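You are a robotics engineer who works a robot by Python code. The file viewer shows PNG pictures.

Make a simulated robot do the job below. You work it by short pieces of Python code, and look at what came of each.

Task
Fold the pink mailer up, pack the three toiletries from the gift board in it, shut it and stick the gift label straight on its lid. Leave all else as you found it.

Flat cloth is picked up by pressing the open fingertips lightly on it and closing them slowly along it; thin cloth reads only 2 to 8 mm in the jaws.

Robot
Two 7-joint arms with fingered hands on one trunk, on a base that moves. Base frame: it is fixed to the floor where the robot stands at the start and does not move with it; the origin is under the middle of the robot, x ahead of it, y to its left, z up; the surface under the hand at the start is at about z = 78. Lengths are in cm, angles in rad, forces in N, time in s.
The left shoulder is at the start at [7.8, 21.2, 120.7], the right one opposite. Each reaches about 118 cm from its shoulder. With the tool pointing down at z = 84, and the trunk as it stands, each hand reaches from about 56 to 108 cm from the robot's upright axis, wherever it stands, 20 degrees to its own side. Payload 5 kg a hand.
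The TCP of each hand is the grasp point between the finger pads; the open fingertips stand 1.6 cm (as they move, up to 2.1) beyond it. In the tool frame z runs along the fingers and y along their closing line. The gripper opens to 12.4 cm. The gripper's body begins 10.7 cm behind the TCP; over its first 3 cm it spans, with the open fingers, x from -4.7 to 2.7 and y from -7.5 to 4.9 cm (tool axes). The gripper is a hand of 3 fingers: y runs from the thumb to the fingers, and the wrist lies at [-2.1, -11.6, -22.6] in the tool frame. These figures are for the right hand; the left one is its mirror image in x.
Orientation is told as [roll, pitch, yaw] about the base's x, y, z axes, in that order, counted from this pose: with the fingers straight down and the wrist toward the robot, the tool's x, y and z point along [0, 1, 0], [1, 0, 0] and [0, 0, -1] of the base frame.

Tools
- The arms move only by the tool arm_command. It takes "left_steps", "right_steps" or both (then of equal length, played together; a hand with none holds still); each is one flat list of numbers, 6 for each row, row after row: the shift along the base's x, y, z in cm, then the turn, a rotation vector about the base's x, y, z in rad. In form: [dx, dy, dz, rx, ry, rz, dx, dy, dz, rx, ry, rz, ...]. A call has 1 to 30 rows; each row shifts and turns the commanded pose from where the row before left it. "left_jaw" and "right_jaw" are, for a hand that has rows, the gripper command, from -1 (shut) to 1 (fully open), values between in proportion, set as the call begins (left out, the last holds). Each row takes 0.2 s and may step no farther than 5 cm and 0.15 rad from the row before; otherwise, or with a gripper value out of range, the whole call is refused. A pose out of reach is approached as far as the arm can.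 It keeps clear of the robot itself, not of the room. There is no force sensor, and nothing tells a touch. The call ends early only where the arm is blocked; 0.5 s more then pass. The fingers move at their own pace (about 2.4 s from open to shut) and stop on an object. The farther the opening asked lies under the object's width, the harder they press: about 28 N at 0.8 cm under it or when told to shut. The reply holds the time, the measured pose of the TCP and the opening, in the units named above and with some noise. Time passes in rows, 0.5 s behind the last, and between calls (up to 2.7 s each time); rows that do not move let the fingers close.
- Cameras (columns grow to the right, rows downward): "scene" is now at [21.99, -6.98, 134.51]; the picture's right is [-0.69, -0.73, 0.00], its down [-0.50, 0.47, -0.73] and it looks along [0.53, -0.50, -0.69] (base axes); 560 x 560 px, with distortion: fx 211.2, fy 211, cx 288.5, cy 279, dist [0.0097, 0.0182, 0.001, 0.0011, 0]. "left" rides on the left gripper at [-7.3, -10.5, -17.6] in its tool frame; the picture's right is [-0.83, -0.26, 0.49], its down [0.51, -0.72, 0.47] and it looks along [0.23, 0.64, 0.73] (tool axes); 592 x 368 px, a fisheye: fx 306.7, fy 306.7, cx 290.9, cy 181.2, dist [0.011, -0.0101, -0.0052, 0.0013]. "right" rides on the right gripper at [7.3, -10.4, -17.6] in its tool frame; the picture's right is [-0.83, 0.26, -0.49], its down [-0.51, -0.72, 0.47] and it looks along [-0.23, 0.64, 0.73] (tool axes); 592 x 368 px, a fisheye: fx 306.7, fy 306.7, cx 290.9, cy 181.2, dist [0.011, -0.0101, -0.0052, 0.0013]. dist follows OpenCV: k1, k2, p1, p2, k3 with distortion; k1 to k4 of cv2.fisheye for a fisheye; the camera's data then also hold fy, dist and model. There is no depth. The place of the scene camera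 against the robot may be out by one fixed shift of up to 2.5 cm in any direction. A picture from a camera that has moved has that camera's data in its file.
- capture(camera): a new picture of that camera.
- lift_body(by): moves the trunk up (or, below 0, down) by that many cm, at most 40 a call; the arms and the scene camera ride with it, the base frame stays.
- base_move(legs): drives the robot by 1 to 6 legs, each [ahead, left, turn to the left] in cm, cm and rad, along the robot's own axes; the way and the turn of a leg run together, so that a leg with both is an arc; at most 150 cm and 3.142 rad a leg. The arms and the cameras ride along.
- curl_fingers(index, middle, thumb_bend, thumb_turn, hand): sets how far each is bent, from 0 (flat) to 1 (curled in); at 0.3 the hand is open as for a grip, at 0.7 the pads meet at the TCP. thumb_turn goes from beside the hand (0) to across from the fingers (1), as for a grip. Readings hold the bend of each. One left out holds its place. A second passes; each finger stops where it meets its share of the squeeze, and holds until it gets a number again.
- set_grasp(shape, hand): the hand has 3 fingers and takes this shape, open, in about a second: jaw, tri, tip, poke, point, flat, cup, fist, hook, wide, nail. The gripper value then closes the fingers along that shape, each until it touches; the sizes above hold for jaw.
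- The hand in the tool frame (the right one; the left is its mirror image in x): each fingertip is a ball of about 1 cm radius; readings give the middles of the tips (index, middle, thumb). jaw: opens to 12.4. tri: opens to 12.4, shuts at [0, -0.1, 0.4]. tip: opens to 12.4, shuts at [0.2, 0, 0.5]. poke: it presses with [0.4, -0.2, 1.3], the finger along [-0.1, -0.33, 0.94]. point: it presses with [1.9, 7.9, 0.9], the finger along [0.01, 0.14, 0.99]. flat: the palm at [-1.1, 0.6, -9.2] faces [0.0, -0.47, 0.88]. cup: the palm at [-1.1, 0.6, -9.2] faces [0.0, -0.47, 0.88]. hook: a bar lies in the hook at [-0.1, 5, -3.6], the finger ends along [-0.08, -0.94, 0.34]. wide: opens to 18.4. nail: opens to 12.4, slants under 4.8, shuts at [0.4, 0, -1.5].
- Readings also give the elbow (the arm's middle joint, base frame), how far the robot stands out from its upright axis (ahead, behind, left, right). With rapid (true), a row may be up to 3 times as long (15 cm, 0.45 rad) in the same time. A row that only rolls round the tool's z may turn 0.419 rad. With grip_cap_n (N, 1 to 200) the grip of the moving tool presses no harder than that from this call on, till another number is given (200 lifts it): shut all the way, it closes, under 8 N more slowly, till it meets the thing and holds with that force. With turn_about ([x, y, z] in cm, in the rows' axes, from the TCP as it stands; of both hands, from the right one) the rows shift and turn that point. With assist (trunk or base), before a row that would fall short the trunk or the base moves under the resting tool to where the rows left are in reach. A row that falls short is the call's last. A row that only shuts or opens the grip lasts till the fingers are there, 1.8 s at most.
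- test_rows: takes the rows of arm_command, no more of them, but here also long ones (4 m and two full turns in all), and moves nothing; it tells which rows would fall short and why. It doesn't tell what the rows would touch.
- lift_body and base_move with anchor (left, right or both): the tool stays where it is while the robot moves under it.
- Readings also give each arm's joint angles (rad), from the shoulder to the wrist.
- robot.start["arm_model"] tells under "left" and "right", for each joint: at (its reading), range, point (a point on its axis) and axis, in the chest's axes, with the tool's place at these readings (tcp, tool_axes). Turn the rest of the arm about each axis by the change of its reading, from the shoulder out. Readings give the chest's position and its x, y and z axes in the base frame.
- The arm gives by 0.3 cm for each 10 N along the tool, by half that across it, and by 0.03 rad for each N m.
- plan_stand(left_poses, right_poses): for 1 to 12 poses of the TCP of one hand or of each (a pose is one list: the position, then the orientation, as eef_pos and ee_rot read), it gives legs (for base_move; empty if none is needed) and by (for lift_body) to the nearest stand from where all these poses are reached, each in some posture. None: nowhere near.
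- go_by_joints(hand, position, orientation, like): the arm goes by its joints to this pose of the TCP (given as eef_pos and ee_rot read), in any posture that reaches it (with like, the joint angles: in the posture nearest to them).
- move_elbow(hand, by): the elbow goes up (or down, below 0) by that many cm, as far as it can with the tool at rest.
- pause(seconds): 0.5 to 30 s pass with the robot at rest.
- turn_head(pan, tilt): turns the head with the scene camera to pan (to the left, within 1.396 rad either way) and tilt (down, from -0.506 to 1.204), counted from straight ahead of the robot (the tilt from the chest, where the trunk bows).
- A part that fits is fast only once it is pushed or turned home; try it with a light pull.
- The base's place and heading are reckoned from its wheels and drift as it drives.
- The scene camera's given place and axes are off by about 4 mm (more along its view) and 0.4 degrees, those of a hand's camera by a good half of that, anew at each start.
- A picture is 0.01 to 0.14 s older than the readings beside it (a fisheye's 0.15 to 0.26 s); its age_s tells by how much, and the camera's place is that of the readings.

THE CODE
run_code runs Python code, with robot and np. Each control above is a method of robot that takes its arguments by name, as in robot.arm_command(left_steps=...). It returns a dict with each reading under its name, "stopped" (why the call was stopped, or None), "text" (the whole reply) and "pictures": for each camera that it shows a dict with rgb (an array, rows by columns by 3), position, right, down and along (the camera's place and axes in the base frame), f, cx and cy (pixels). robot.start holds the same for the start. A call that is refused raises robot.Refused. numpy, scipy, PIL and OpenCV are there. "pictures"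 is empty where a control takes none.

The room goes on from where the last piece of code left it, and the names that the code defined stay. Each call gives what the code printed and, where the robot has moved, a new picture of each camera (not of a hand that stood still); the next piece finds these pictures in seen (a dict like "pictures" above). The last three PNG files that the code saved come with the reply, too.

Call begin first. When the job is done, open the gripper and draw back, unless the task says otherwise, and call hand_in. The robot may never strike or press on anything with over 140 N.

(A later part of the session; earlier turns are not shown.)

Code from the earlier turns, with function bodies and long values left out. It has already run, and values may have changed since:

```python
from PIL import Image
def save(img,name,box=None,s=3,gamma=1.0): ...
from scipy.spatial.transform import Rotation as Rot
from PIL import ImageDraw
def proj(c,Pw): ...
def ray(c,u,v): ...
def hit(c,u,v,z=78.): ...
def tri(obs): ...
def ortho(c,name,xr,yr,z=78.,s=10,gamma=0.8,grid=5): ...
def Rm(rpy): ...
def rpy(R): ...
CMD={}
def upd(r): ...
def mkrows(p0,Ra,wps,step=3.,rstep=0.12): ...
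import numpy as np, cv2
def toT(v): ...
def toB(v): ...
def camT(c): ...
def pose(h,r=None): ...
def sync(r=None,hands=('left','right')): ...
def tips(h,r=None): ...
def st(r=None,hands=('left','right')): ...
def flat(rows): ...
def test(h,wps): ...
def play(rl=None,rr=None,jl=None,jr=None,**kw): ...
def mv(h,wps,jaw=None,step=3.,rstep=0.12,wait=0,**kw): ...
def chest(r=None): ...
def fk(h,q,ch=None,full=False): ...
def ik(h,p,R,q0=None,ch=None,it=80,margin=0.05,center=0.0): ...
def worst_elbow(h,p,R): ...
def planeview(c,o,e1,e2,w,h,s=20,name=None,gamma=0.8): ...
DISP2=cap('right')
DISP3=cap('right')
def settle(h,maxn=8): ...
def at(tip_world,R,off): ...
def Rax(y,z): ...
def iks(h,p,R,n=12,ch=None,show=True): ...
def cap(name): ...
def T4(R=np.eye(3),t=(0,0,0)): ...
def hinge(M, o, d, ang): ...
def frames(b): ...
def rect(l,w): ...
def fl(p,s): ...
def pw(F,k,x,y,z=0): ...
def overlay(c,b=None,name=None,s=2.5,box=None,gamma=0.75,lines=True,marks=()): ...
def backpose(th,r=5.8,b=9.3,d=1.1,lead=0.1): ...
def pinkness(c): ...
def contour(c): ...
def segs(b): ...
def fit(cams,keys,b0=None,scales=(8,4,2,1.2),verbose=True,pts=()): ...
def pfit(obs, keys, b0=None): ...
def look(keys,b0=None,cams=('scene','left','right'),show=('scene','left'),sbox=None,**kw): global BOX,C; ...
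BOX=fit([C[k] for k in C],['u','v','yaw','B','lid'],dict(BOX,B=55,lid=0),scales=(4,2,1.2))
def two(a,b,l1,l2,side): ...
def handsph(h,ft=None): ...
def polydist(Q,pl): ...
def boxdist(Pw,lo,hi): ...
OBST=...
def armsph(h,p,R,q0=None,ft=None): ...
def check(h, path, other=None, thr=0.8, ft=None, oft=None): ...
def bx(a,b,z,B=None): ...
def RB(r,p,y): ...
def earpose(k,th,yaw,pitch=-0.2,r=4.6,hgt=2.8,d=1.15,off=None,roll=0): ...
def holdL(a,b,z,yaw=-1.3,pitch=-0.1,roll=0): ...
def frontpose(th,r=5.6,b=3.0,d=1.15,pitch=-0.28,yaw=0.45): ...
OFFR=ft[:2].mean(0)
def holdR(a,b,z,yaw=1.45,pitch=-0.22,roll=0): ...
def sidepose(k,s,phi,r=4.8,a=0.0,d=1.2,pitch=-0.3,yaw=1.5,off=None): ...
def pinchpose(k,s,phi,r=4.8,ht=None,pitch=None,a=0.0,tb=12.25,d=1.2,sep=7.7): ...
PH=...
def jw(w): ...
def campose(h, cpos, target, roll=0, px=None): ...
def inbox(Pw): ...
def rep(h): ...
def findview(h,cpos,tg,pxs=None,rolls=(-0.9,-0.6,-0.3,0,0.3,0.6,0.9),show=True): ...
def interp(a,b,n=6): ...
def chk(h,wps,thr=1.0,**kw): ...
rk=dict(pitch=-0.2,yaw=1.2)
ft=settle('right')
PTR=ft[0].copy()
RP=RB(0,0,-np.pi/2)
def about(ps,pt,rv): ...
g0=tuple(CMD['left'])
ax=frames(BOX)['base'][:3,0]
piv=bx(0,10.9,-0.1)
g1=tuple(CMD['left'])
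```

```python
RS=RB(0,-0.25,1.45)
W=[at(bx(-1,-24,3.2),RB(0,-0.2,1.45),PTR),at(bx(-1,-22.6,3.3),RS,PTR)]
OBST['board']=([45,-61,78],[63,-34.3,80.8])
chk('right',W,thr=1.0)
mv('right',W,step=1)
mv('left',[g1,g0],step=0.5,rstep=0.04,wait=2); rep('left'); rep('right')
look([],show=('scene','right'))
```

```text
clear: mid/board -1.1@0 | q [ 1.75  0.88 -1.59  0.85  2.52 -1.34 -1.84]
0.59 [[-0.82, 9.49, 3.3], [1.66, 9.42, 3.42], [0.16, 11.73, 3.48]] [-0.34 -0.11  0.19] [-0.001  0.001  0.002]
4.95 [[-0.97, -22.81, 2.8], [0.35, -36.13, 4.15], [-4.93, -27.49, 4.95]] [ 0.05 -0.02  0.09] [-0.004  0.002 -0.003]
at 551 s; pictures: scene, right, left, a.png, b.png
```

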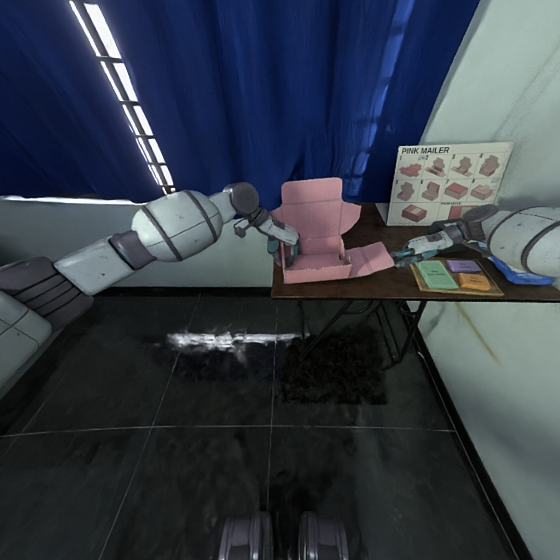

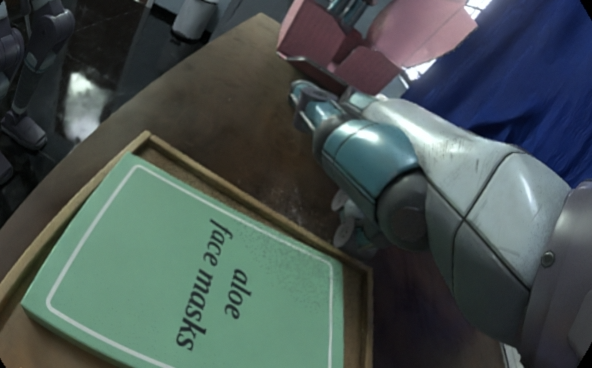

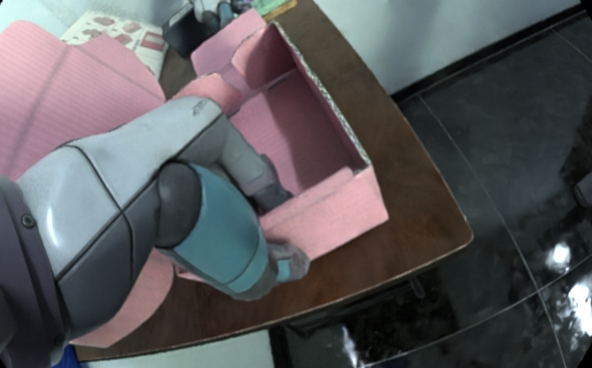

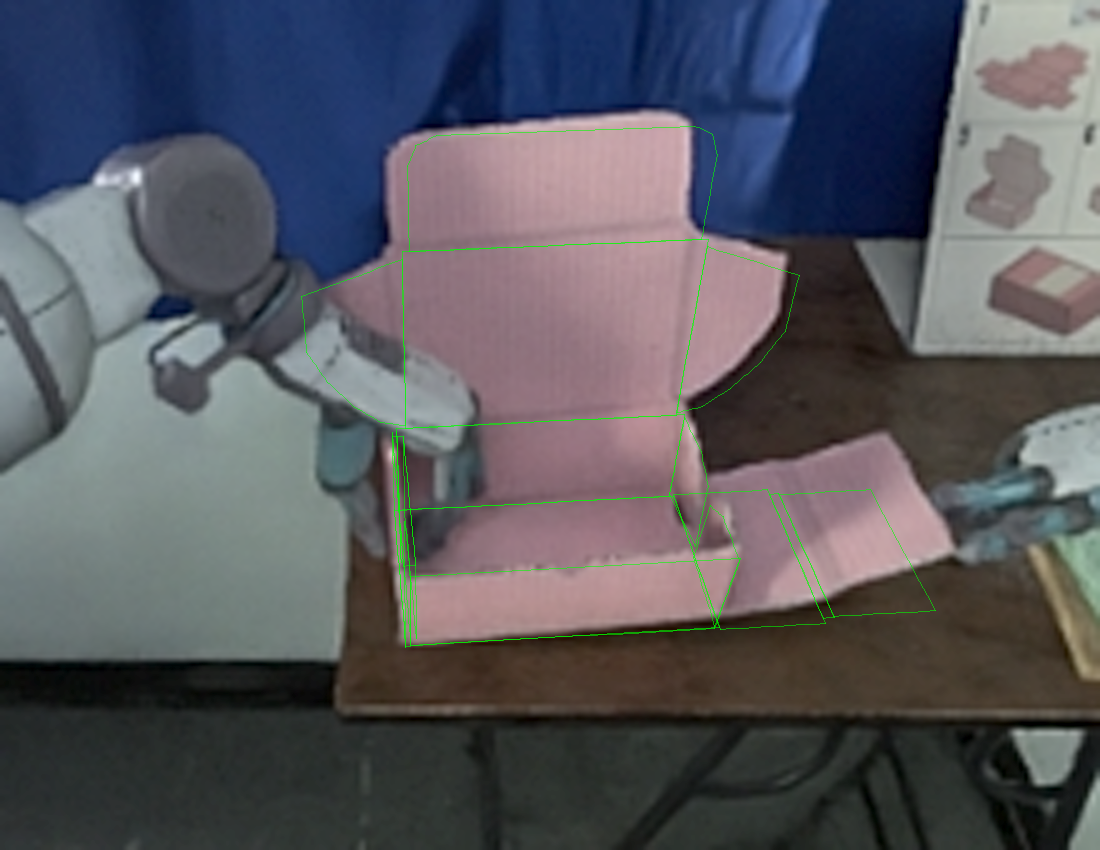

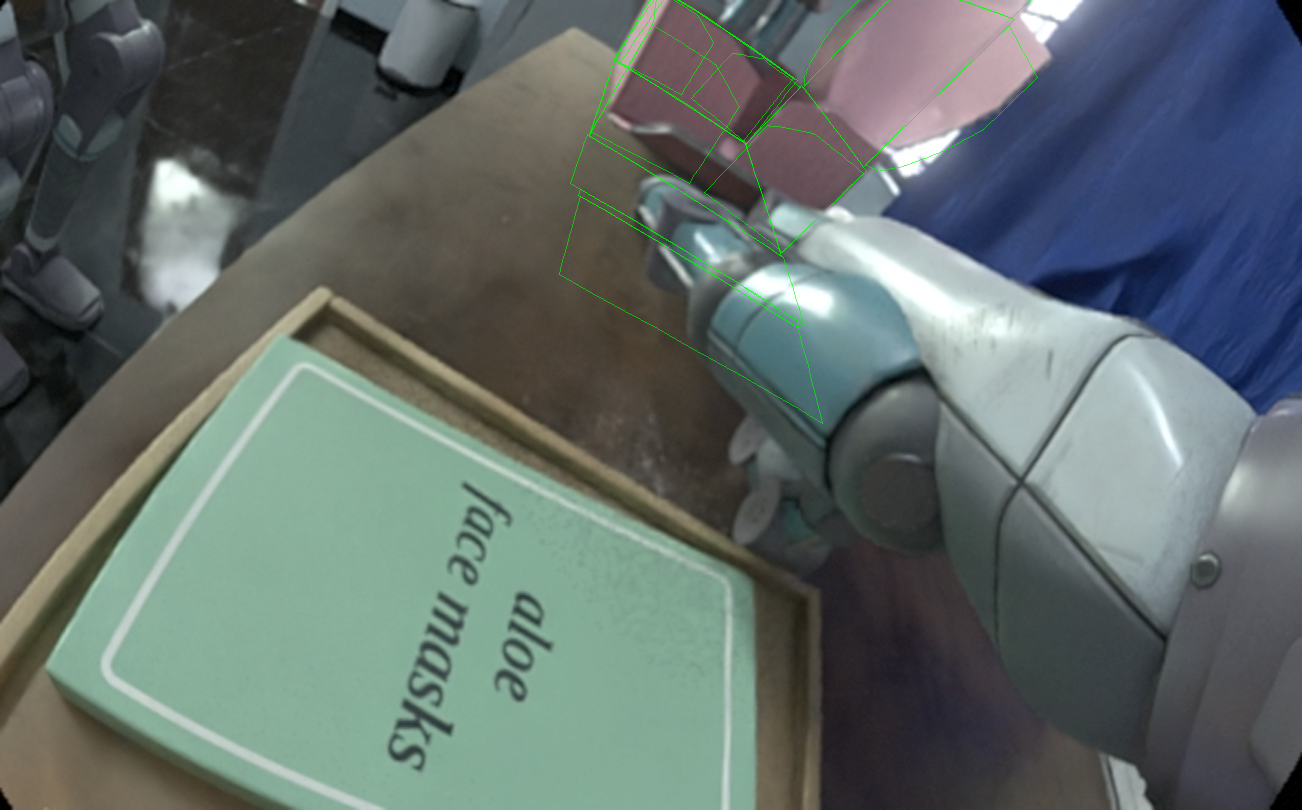

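```python
mv('left',[],jaw=jw(8),wait=6)
RP2=RB(0,0.08,-np.pi/2)
mv('left',[(bx(0.5,8.8,4.0),RP2)],step=1)
mv('left',[(bx(0.5,8.8,1.25),RP2)],step=0.5,wait=2); rep('left')
look(['u','v','yaw','sR','rR'],dict(sR=15,rR=10),scales=(5,3,1.2),show=('scene','left'))
```

```text
7.81 [[-0.57, 3.89, 1.25], [1.67, 3.59, 1.27], [0.13, 13.62, 2.03]] [-0.35 -0.33  0.77] [-0.024 -0.005  0.001]
{'u': 57.58, 'v': 1.21, 'yaw': 0.074, 'sR': 15.54, 'rR': 13.58} n 848 med 0.7
at 557 s; pictures: scene, left, a.png, b.png
```

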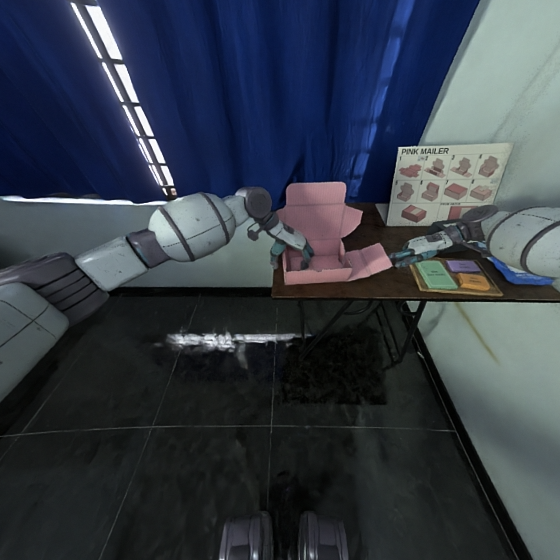

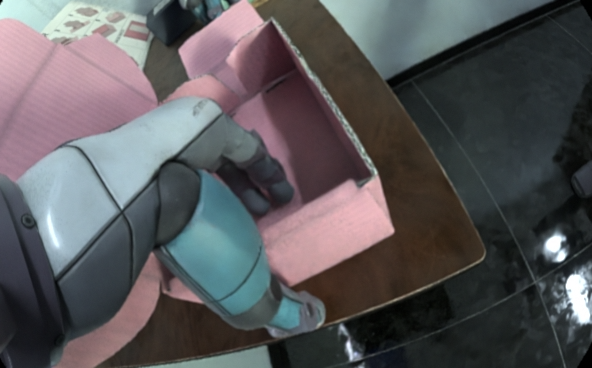

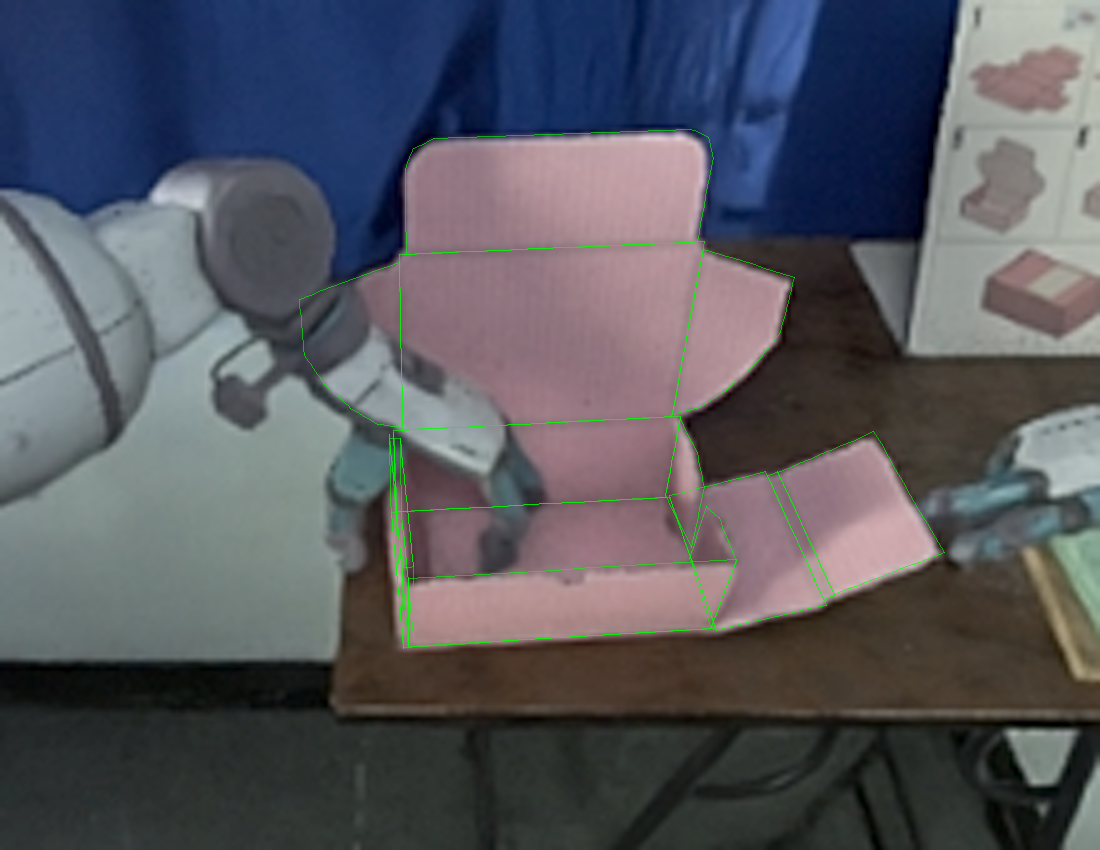

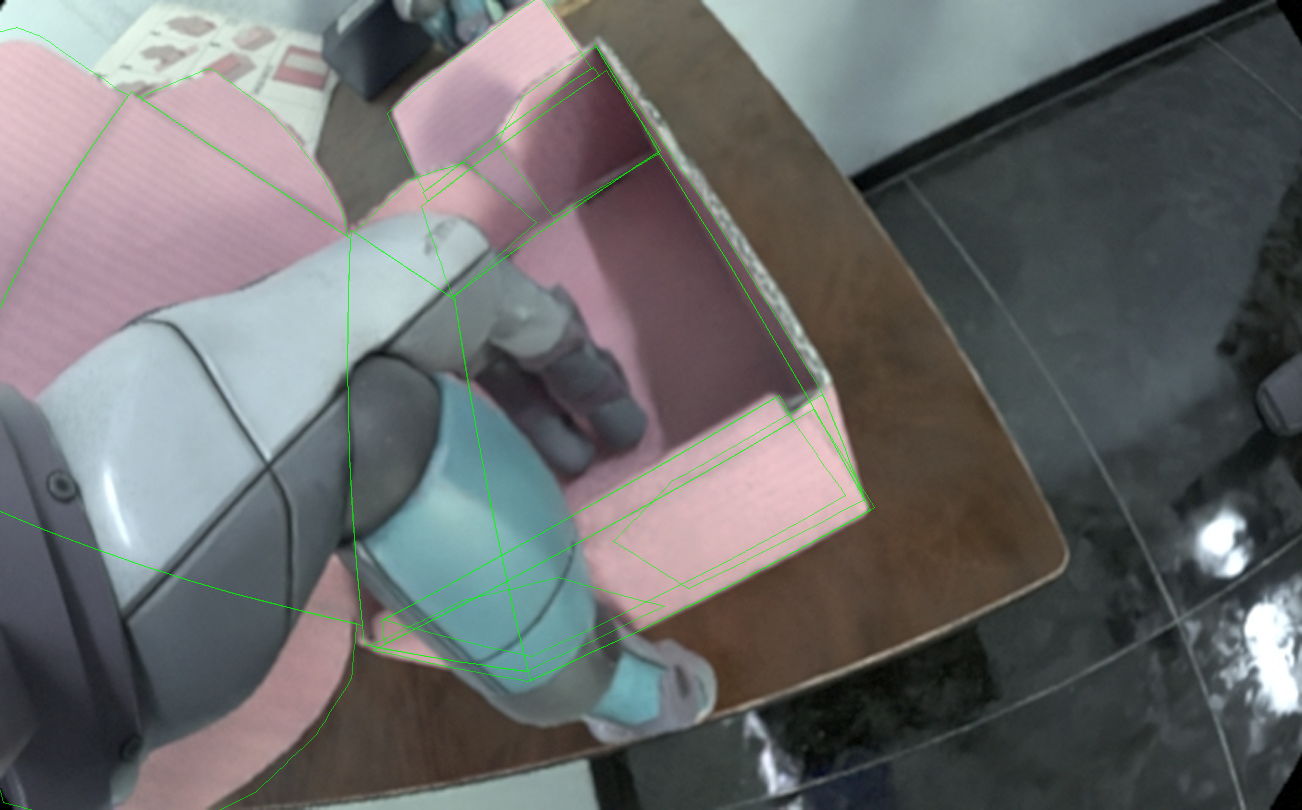

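```python
sk=dict(a=-1,off=PTR,pitch=-0.25,yaw=1.45)
path=[sidepose('R',s,0,**sk) for s in (30,45,60,75,90)]+[sidepose('R',90,f,**sk) for f in (15,30,45,60,75,90)]
check('right',path)
mv('right',[p for p,b in path],step=1.1,wait=2)
look(['sR','rR','iR'],dict(sR=90,rR=45,iR=38),scales=(4,2,1.2),show=('left',)); Image.open('a.png').save('c.png')
W=[path[i][0] for i in (8,6,4,3,2)]+[at(bx(-1,-21,13),RB(0,-0.3,1.45),PTR),at(bx(-1,-23,15),RB(0,-0.4,1.45),PTR)]
mv('right',W,step=1.5)
look(['sR','rR'],dict(sR=63,rR=20,iR=15),scales=(6,3,2,1.2),show=('scene','left'))
st(hands=['right'])
```

```text
clear: idx/iR -0.6@0, idxtip/iR -0.4@10 | q [ 1.82  0.91 -1.59  1.29  2.42 -1.06 -1.51]
{'sR': 90.82, 'rR': 46.21, 'iR': 31.92} n 1004 med 0.98
{'sR': 63.8, 'rR': 29.55} n 843 med 1.0
right p [ 59.52 -31.4   85.69] rpy [-0.002 -0.395  1.526] w 5.2 err [ 0.02  0.16 -0.08] [-0.005 -0.002  0.001] 
   q [1.768, 0.934, -1.428, 0.909, 2.546, -1.456, -1.747] el [ 18. -46. 111.] bend [0.0, 1.0, 0.34, 0.16] 
   tips [[58.41, -21.51, 92.97], [60.58, -34.98, 91.8], [54.64, -26.98, 93.75]]
at 569 s; pictures: scene, right, c.png, a.png, b.png
```

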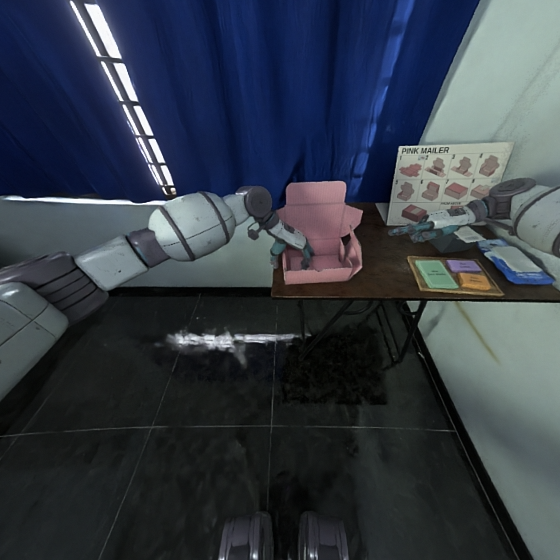

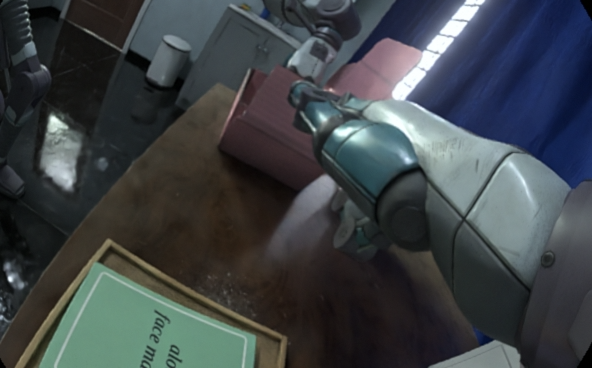

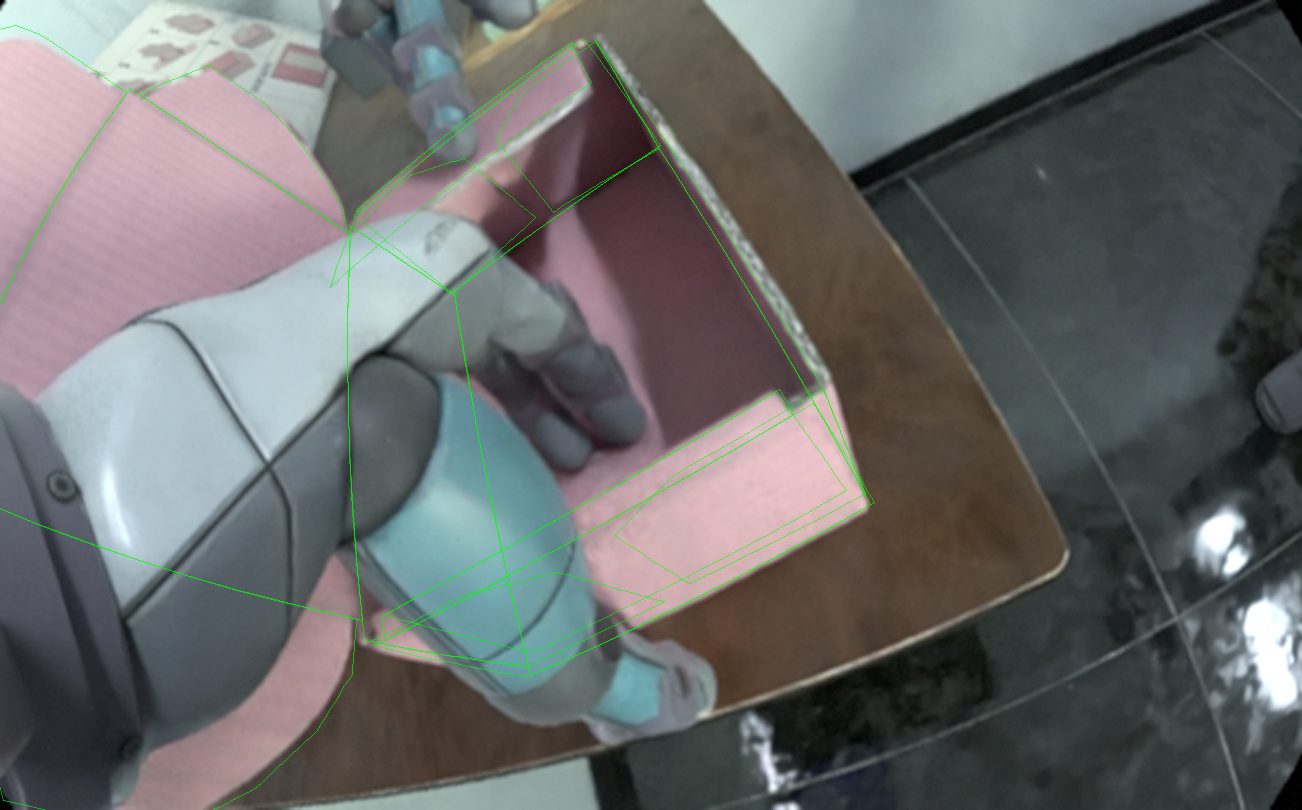

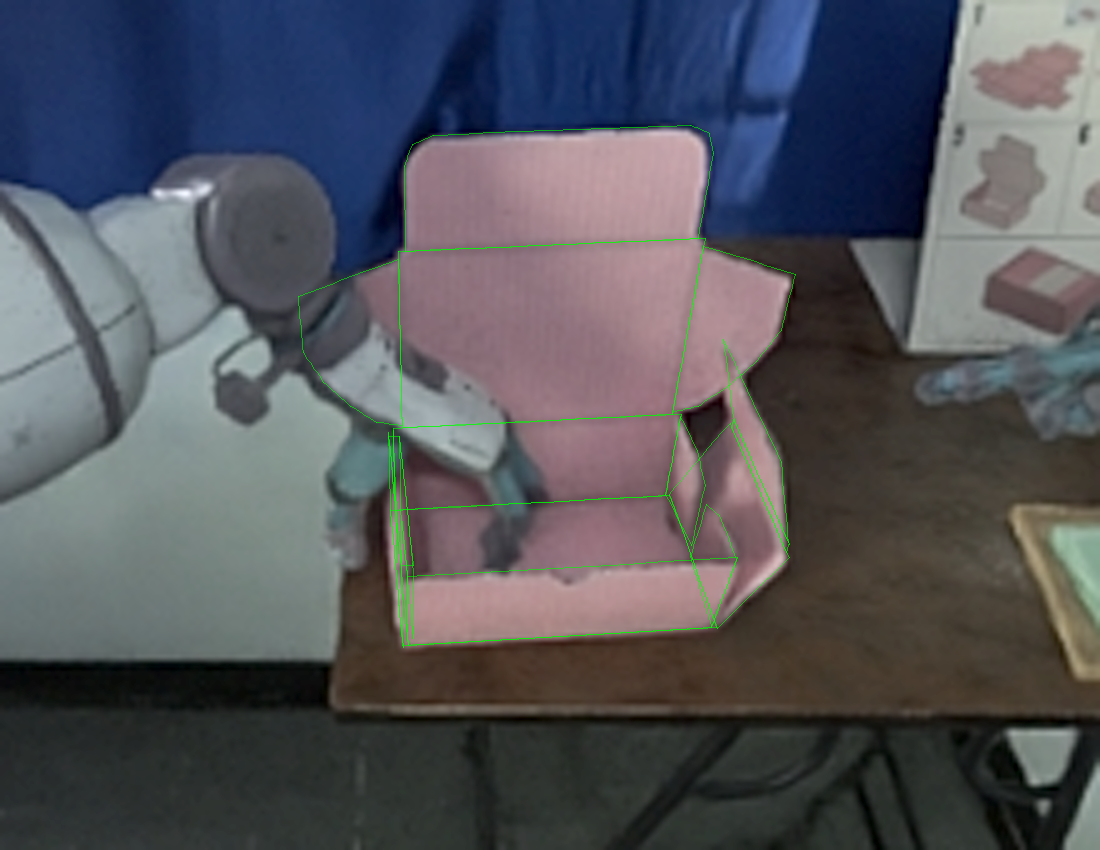

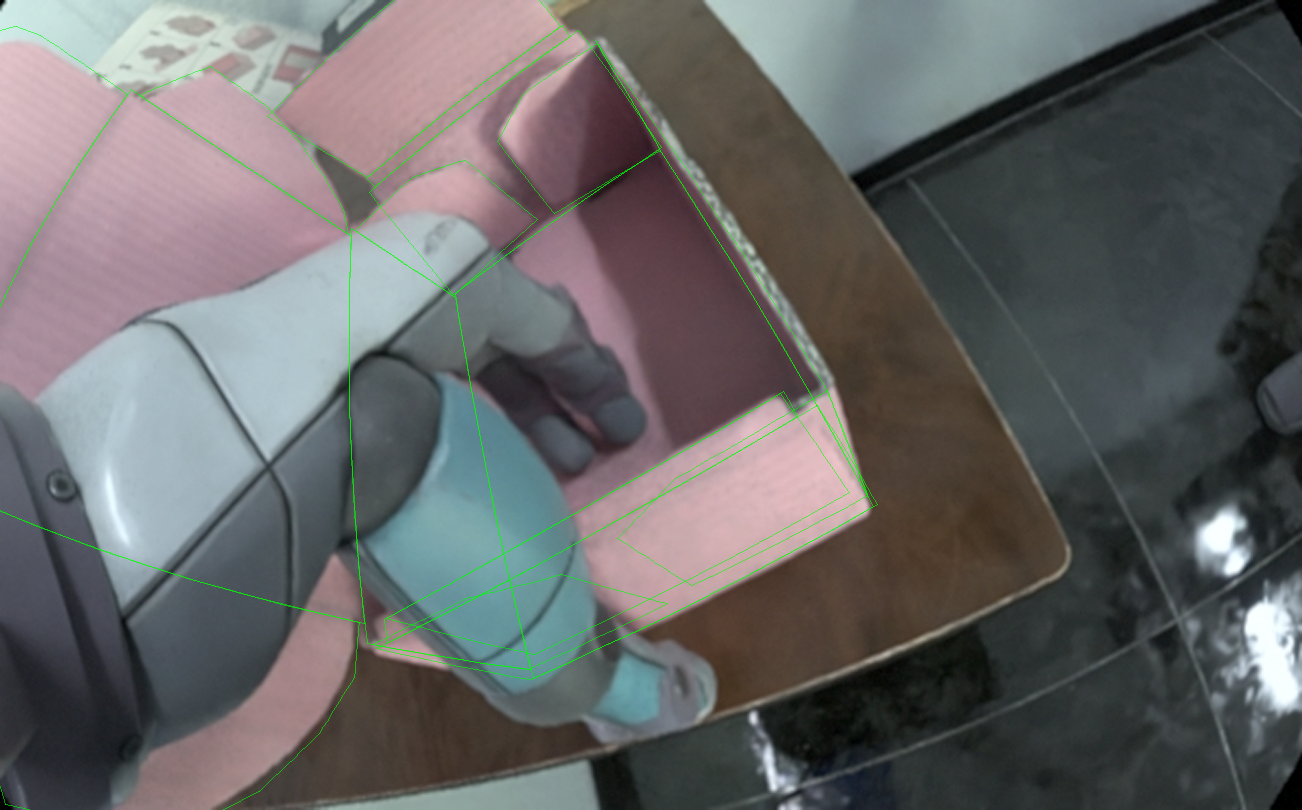

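```python
import inspect
C={k:cap(k) for k in ['scene','left','right']}
overlay(C['scene'],name='a.png',s=2.0)
ortho(C['scene'],'b.png',(40,85),(-78,-25),z=79.5,s=14)
overlay(C['right'],name='c.png',s=2.0)
st()
```

```text
left p [57.2   9.87 80.13] rpy [ 0.005  0.057 -1.499] w 7.86 err [-0.29 -0.26  0.78] [-0.023 -0.007  0.   ] 
   q [1.634, 0.489, -1.239, 1.449, 1.517, -1.147, -0.682] el [ 28.  52. 103.] bend [0.44, 0.44, 0.45, 0.99] 
   tips [[56.66, 4.87, 79.36], [59.15, 5.03, 79.33], [56.83, 14.98, 80.14]]
right p [ 59.52 -31.4   85.69] rpy [-0.002 -0.395  1.526] w 5.2 err [ 0.02  0.16 -0.08] [-0.005 -0.002  0.001] 
   q [1.768, 0.934, -1.428, 0.909, 2.546, -1.456, -1.747] el [ 18. -46. 111.] bend [0.0, 1.0, 0.34, 0.16] 
   tips [[58.41, -21.51, 92.97], [60.58, -34.98, 91.8], [54.64, -26.98, 93.75]]
at 569 s; pictures: a.png, b.png, c.png
```

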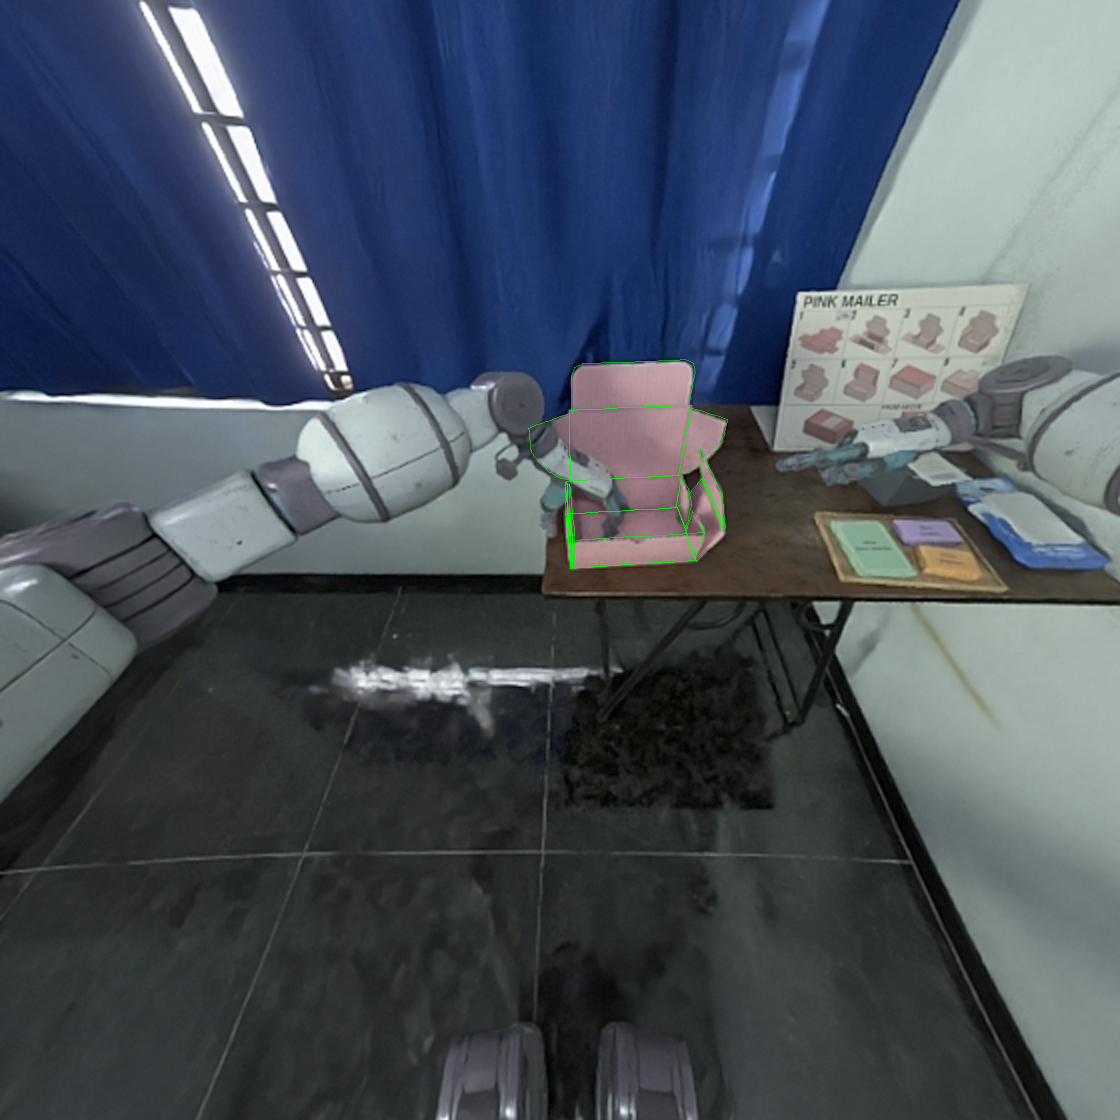

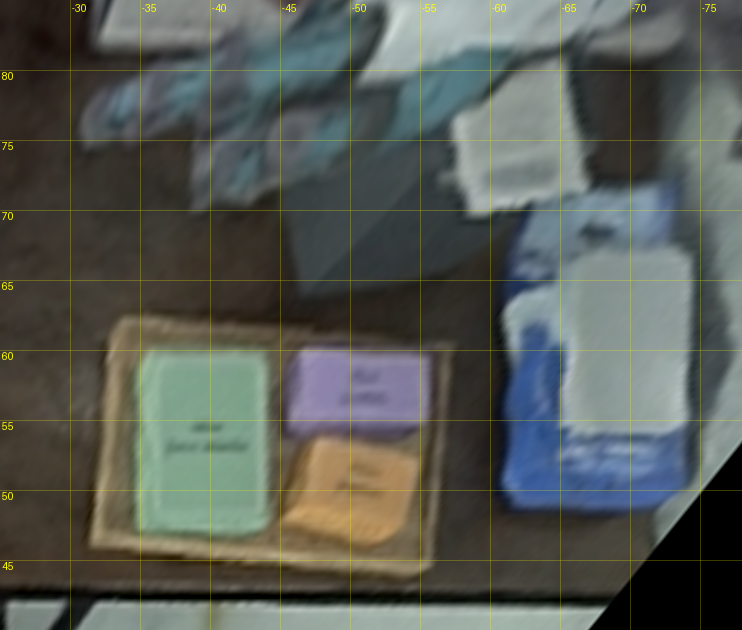

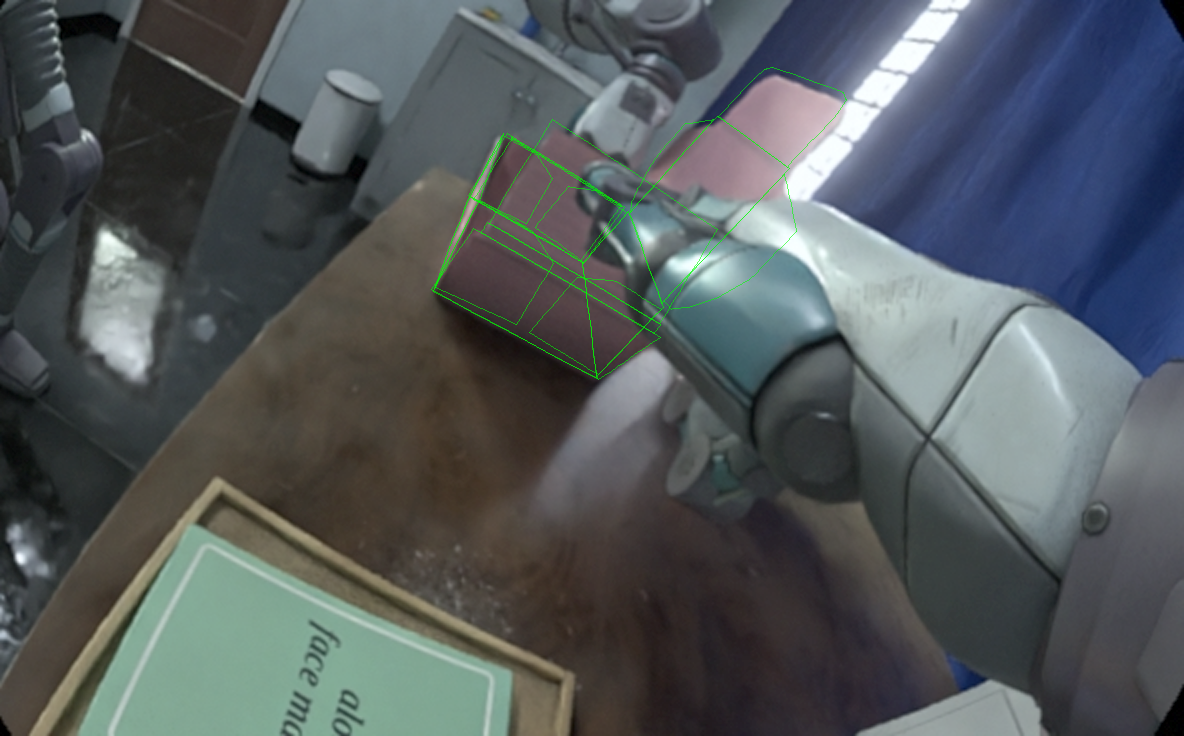

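```python
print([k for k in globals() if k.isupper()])
print(robot.start['pictures'].keys())
for nm in ['DISP1','DISP2','DISP3','CARD1','CARD2']:
    c=globals()[nm]; print(nm, c.keys(), np.round(c['position'],1) if 'position' in c else '')
for px in [(219/2,478/2),(573/2,673/2)]:
    print([np.round(hit(C['right'],px[0],px[1],z),1) for z in (79,79.5,80)])
```

```text
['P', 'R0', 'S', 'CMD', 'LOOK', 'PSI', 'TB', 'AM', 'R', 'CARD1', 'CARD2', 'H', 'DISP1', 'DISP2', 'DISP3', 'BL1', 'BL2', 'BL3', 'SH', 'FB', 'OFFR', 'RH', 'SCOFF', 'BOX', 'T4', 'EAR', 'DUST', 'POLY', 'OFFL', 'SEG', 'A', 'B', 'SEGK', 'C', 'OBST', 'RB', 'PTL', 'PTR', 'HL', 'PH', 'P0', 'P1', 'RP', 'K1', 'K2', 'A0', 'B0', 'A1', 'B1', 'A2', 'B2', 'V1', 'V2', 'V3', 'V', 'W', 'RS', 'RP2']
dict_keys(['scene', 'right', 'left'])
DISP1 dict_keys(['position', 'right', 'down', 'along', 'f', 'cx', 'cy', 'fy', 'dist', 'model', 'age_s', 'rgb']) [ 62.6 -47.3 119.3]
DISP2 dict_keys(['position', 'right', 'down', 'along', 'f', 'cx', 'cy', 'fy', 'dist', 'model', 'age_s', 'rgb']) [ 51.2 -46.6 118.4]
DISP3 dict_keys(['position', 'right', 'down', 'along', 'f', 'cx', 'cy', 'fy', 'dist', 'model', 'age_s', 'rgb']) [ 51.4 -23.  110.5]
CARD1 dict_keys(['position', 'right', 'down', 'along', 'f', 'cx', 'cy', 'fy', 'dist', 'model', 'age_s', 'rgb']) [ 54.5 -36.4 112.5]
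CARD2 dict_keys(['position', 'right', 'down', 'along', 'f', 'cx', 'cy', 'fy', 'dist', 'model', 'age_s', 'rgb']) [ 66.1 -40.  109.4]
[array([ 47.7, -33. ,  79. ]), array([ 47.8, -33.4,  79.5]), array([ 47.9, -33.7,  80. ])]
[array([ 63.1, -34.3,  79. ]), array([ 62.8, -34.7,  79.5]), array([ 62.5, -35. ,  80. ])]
at 569 s; pictures: none, as the robot has not moved
```

```python
a1=ortho(DISP2,None,(40,75),(-78,-25),z=79.5,s=10)
a2=ortho(DISP3,None,(40,75),(-78,-25),z=79.5,s=10)
a3=ortho(C['right'],None,(40,75),(-78,-25),z=79.5,s=10)
a4=ortho(C['scene'],None,(40,75),(-78,-25),z=79.5,s=10)
im=Image.fromarray(np.vstack([np.hstack([a1,a2]),np.hstack([a3,a4])]))
d=ImageDraw.Draw(im,'RGBA')
H_,W_=a1.shape[:2]
for oy in (0,H_):
  for ox in (0,W_):
    for x in range(45,75,5): d.line([(ox,oy+(75-x)*10),(ox+W_,oy+(75-x)*10)],fill=(255,255,0,70)); d.text((ox+2,oy+(75-x)*10),str(x),fill=(255,255,0,255))
    for y in range(-75,-25,5): d.line([(ox+(-25-y)*10,oy),(ox+(-25-y)*10,oy+H_)],fill=(255,255,0,70)); d.text((ox+(-25-y)*10,oy+2),str(y),fill=(255,255,0,255))
im.save('a.png')
```

```text
at 569 s; pictures: a.png
```

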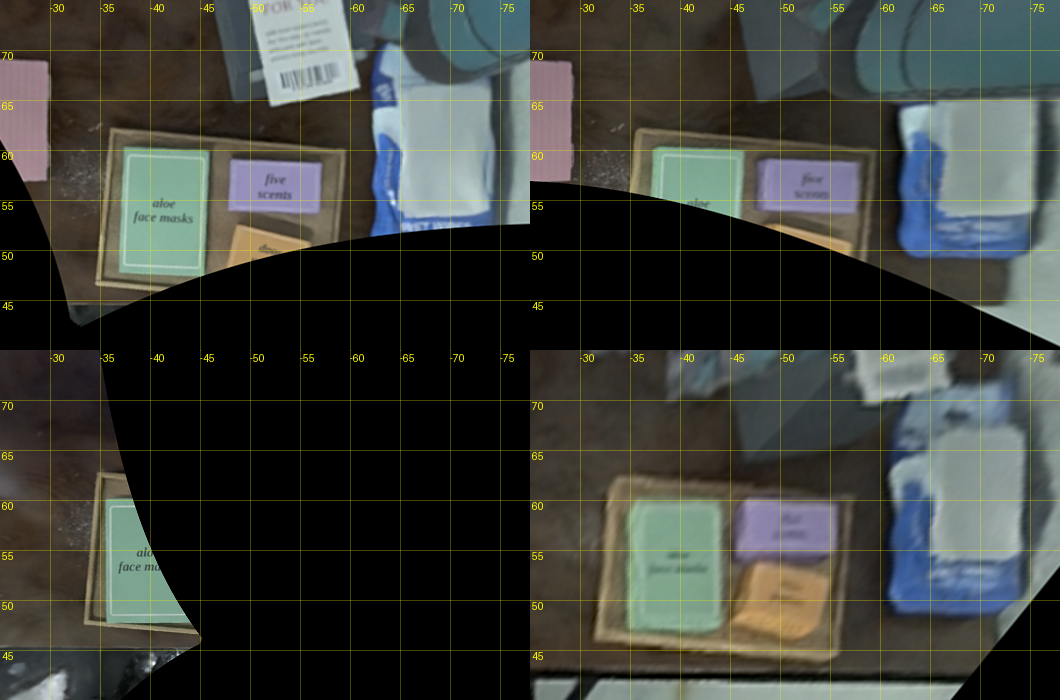

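```python
OBST['board']=([44.5,-59,78],[63,-33,81.0]); OBST['disp']=([63.5,-60,78],[79,-45,87.5])
look(['u','v','yaw','sR','rR','iR'],cams=('scene','right','left'),show=('scene','left'))
print(BOX)
for pit in (-0.95,-0.8):
  P0=[pinchpose('R',s,f,pitch=pit,d=d) for s,f,d in [(60,42,3),(63,42,1.2),(75,40,1.2),(87,40,1.2)]]
  P1=[pinchpose('R',90,f,r=r,ht=h) for f,r,h in PH[:8]]
  for P in P0+(P1 if pit==-0.95 else []):
    (p,R),b,w,ft=P
    print(np.round(p,1),np.round(rpy(R),2),round(w,1),worst_elbow('right',p,R), np.round(p+R@np.array([-2.1,-11.6,-22.6]),1), np.round(p+R@np.array([7.3,-10.4,-17.6]),1))
    check('right',[((p,R),b)],thr=1.0,ft=ft)
```

```text
{'u': 57.63, 'v': 1.3, 'yaw': 0.071, 'sR': 63.0, 'rR': 32.05, 'iR': 12.51} n 814 med 0.58
{'u': 57.635, 'v': 1.301, 'yaw': 0.071, 'z': 78.1, 'F': 86, 'B': 85, 'lid': 0, 'tuck': 0, 'dL': 0, 'dR': 0, 'eFL': 90, 'eFR': 90, 'eBL': 88, 'eBR': 87, 'sL': 90, 'sR': 63.002, 'rL': 90, 'rR': 32.048, 'iL': 90, 'iR': 12.513}
[ 58.7 -17.7  87.6] [ 0.   -0.95  1.64] 5.7 (np.float64(-41.2), np.float64(86.9)) [ 62.6 -42.6  91.3] [ 52.9 -38.6  89.4]
  clear: wrist/disp -0.6@0 | q [ 1.5   0.75 -1.04  0.84  2.77 -1.63 -1.77]
[ 58.6 -15.3  87.5] [ 0.   -0.95  1.64] 5.7 (np.float64(-41.3), np.float64(86.0)) [ 62.4 -40.3  91.2] [ 52.7 -36.2  89.2]
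  clear: midtip/iR 0.0@0, idxtip/iR 0.1@0, mid/iR 0.9@0, wrist/disp 0.9@0 | q [ 1.48  0.75 -1.04  0.9   2.77 -1.58 -1.77]
[ 58.4 -12.9  87.9] [ 0.   -0.95  1.64] 5.7 (np.float64(-41.5), np.float64(84.8)) [ 62.3 -37.8  91.6] [ 52.6 -33.7  89.7]
  clear: midtip/iR 0.0@0, idxtip/iR 0.1@0 | q [ 1.47  0.76 -1.04  0.97  2.77 -1.52 -1.75]
[ 58.2 -10.3  87.8] [ 0.   -0.95  1.64] 5.7 (np.float64(-41.4), np.float64(83.8)) [ 62.1 -35.2  91.5] [ 52.4 -31.1  89.6]
  clear: midtip/iR 0.0@0, idxtip/iR 0.1@0 | q [ 1.46  0.75 -1.04  1.02  2.77 -1.47 -1.74]
[58.1 -9.1 87.5] [ 0.   -0.97  1.64] 5.6 (np.float64(-41.0), np.float64(83.7)) [ 62.  -34.1  90.8] [ 52.3 -30.   88.9]
  clear: midtip/iR 0.0@0, idxtip/iR 0.1@0, thbtip/sR 0.5@0, thbtip/eFR 0.9@0, thbtip/eBR 0.9@0, thbtip/rR 0.9@0 | q [ 1.45  0.74 -1.04  1.03  2.78 -1.45 -1.75]
[58.1 -8.5 86.9] [-0.   -0.82  1.64] 6.0 (np.float64(-41.9), np.float64(82.2)) [ 61.9 -32.8  93.8] [ 52.2 -29.   91.3]
  clear: midtip/iR 0.0@0, idxtip/iR 0.1@0, thbtip/sR 0.5@0, thbtip/eFR 0.9@0, thbtip/eBR 0.9@0 | q [ 1.49  0.77 -1.08  1.1   2.67 -1.38 -1.7 ]
[58.1 -8.1 86.3] [-0.   -0.68  1.64] 6.1 (np.float64(-42.4), np.float64(80.7)) [ 61.8 -31.1  96.6] [ 52.1 -27.7  93.5]
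  clear: midtip/iR 0.0@0, idxtip/iR 0.1@0, thbtip/sR 0.4@0, thbtip/eBR 0.8@0, thbtip/eFR 0.9@0 | q [ 1.65  0.82 -1.36  1.17  2.72 -1.26 -1.72]
[58.  -7.7 85.5] [ 0.   -0.54  1.64] 6.0 (np.float64(-42.6), np.float64(79.4)) [ 61.7 -29.1  99. ] [ 52.  -26.2  95.3]
  clear: midtip/iR 0.0@0, idxtip/iR 0.1@0, thbtip/sR 0.4@0, thbtip/eBR 0.8@0, thbtip/eFR 0.9@0 | q [ 1.71  0.83 -1.41  1.23  2.6  -1.2  -1.64]
[58.  -7.6 84.7] [ 0.   -0.39  1.64] 5.6 (np.float64(-42.6), np.float64(78.1)) [ 61.5 -26.8 101.2] [ 51.9 -24.4  97. ]
  clear: midtip/iR 0.0@0, idxtip/iR 0.1@0, thbtip/sR 0.4@0, thbtip/eFR 0.8@0, thbtip/eBR 0.8@0, thb/sR 0.9@0 | q [ 1.77  0.83 -1.47  1.28  2.48 -1.15 -1.55]
[58.  -7.6 83.9] [ 0.   -0.26  1.64] 5.2 (np.float64(-42.3), np.float64(77.1)) [ 61.3 -24.5 102.7] [ 51.8 -22.7  98.2]
  clear: midtip/iR 0.0@0, idxtip/iR 0.1@0, thbtip/sR 0.4@0, thbtip/eFR 0.8@0, thbtip/eBR 0.8@0, thb/sR 0.8@0 | q [ 1.82  0.82 -1.53  1.32  2.36 -1.12 -1.46]
[58.  -7.8 83.2] [ 0.   -0.15  1.64] 4.4 (np.float64(-41.9), np.float64(76.4)) [ 61.2 -22.5 103.8] [ 51.7 -21.2  99. ]
  clear: midtip/iR 0.1@0, idxtip/iR 0.1@0, thbtip/sR 0.4@0, thb/sR 0.7@0, thbtip/eFR 0.8@0, thbtip/eBR 0.8@0, thb/rR 1.0@0, idx/iR 1.0@0 | q [ 1.87  0.81 -1.58  1.35  2.26 -1.1  -1.38]
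[58.1 -8.2 82.5] [ 0.   -0.06  1.64] 3.6 (np.float64(-41.5), np.float64(75.9)) [ 61.1 -21.  104.3] [ 51.6 -20.2  99.4]
  clear: midtip/iR 0.1@0, idxtip/iR 0.1@0, thbtip/sR 0.4@0, thb/sR 0.6@0, thbtip/eBR 0.7@0, thbtip/eFR 0.8@0, idx/iR 0.8@0, thb/rR 0.9@0, thb/eFR 1.0@0 | q [ 1.9   0.8  -1.63  1.36  2.18 -1.09 -1.32]
[ 58.8 -18.1  88.1] [-0.   -0.8   1.64] 5.7 (np.float64(-42.8), np.float64(85.4)) [ 62.6 -42.2  95.5] [ 52.9 -38.5  92.9]
  clear:  | q [ 1.54  0.8  -1.08  0.93  2.67 -1.56 -1.73]
[ 58.6 -15.7  87.9] [-0.   -0.8   1.64] 5.7 (np.float64(-42.8), np.float64(84.5)) [ 62.4 -39.8  95.3] [ 52.7 -36.1  92.7]
  clear: midtip/iR 0.0@0, idxtip/iR 0.1@0, mid/iR 0.8@0, idx/iR 1.0@0 | q [ 1.53  0.8  -1.08  0.99  2.67 -1.51 -1.72]
[ 58.4 -13.3  88.3] [ 0.   -0.8   1.64] 5.7 (np.float64(-42.9), np.float64(83.3)) [ 62.2 -37.4  95.8] [ 52.6 -33.6  93.1]
  clear: midtip/iR 0.0@0, idxtip/iR 0.1@0, mid/iR 1.0@0 | q [ 1.52  0.8  -1.08  1.05  2.67 -1.45 -1.7 ]
[ 58.2 -10.7  88.2] [-0.   -0.8   1.64] 5.7 (np.float64(-42.6), np.float64(82.3)) [ 62.1 -34.7  95.7] [ 52.4 -31.   93. ]
  clear: midtip/iR 0.0@0, idxtip/iR 0.1@0 | q [ 1.51  0.79 -1.09  1.1   2.66 -1.4  -1.68]
at 569 s; pictures: a.png, b.png
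```

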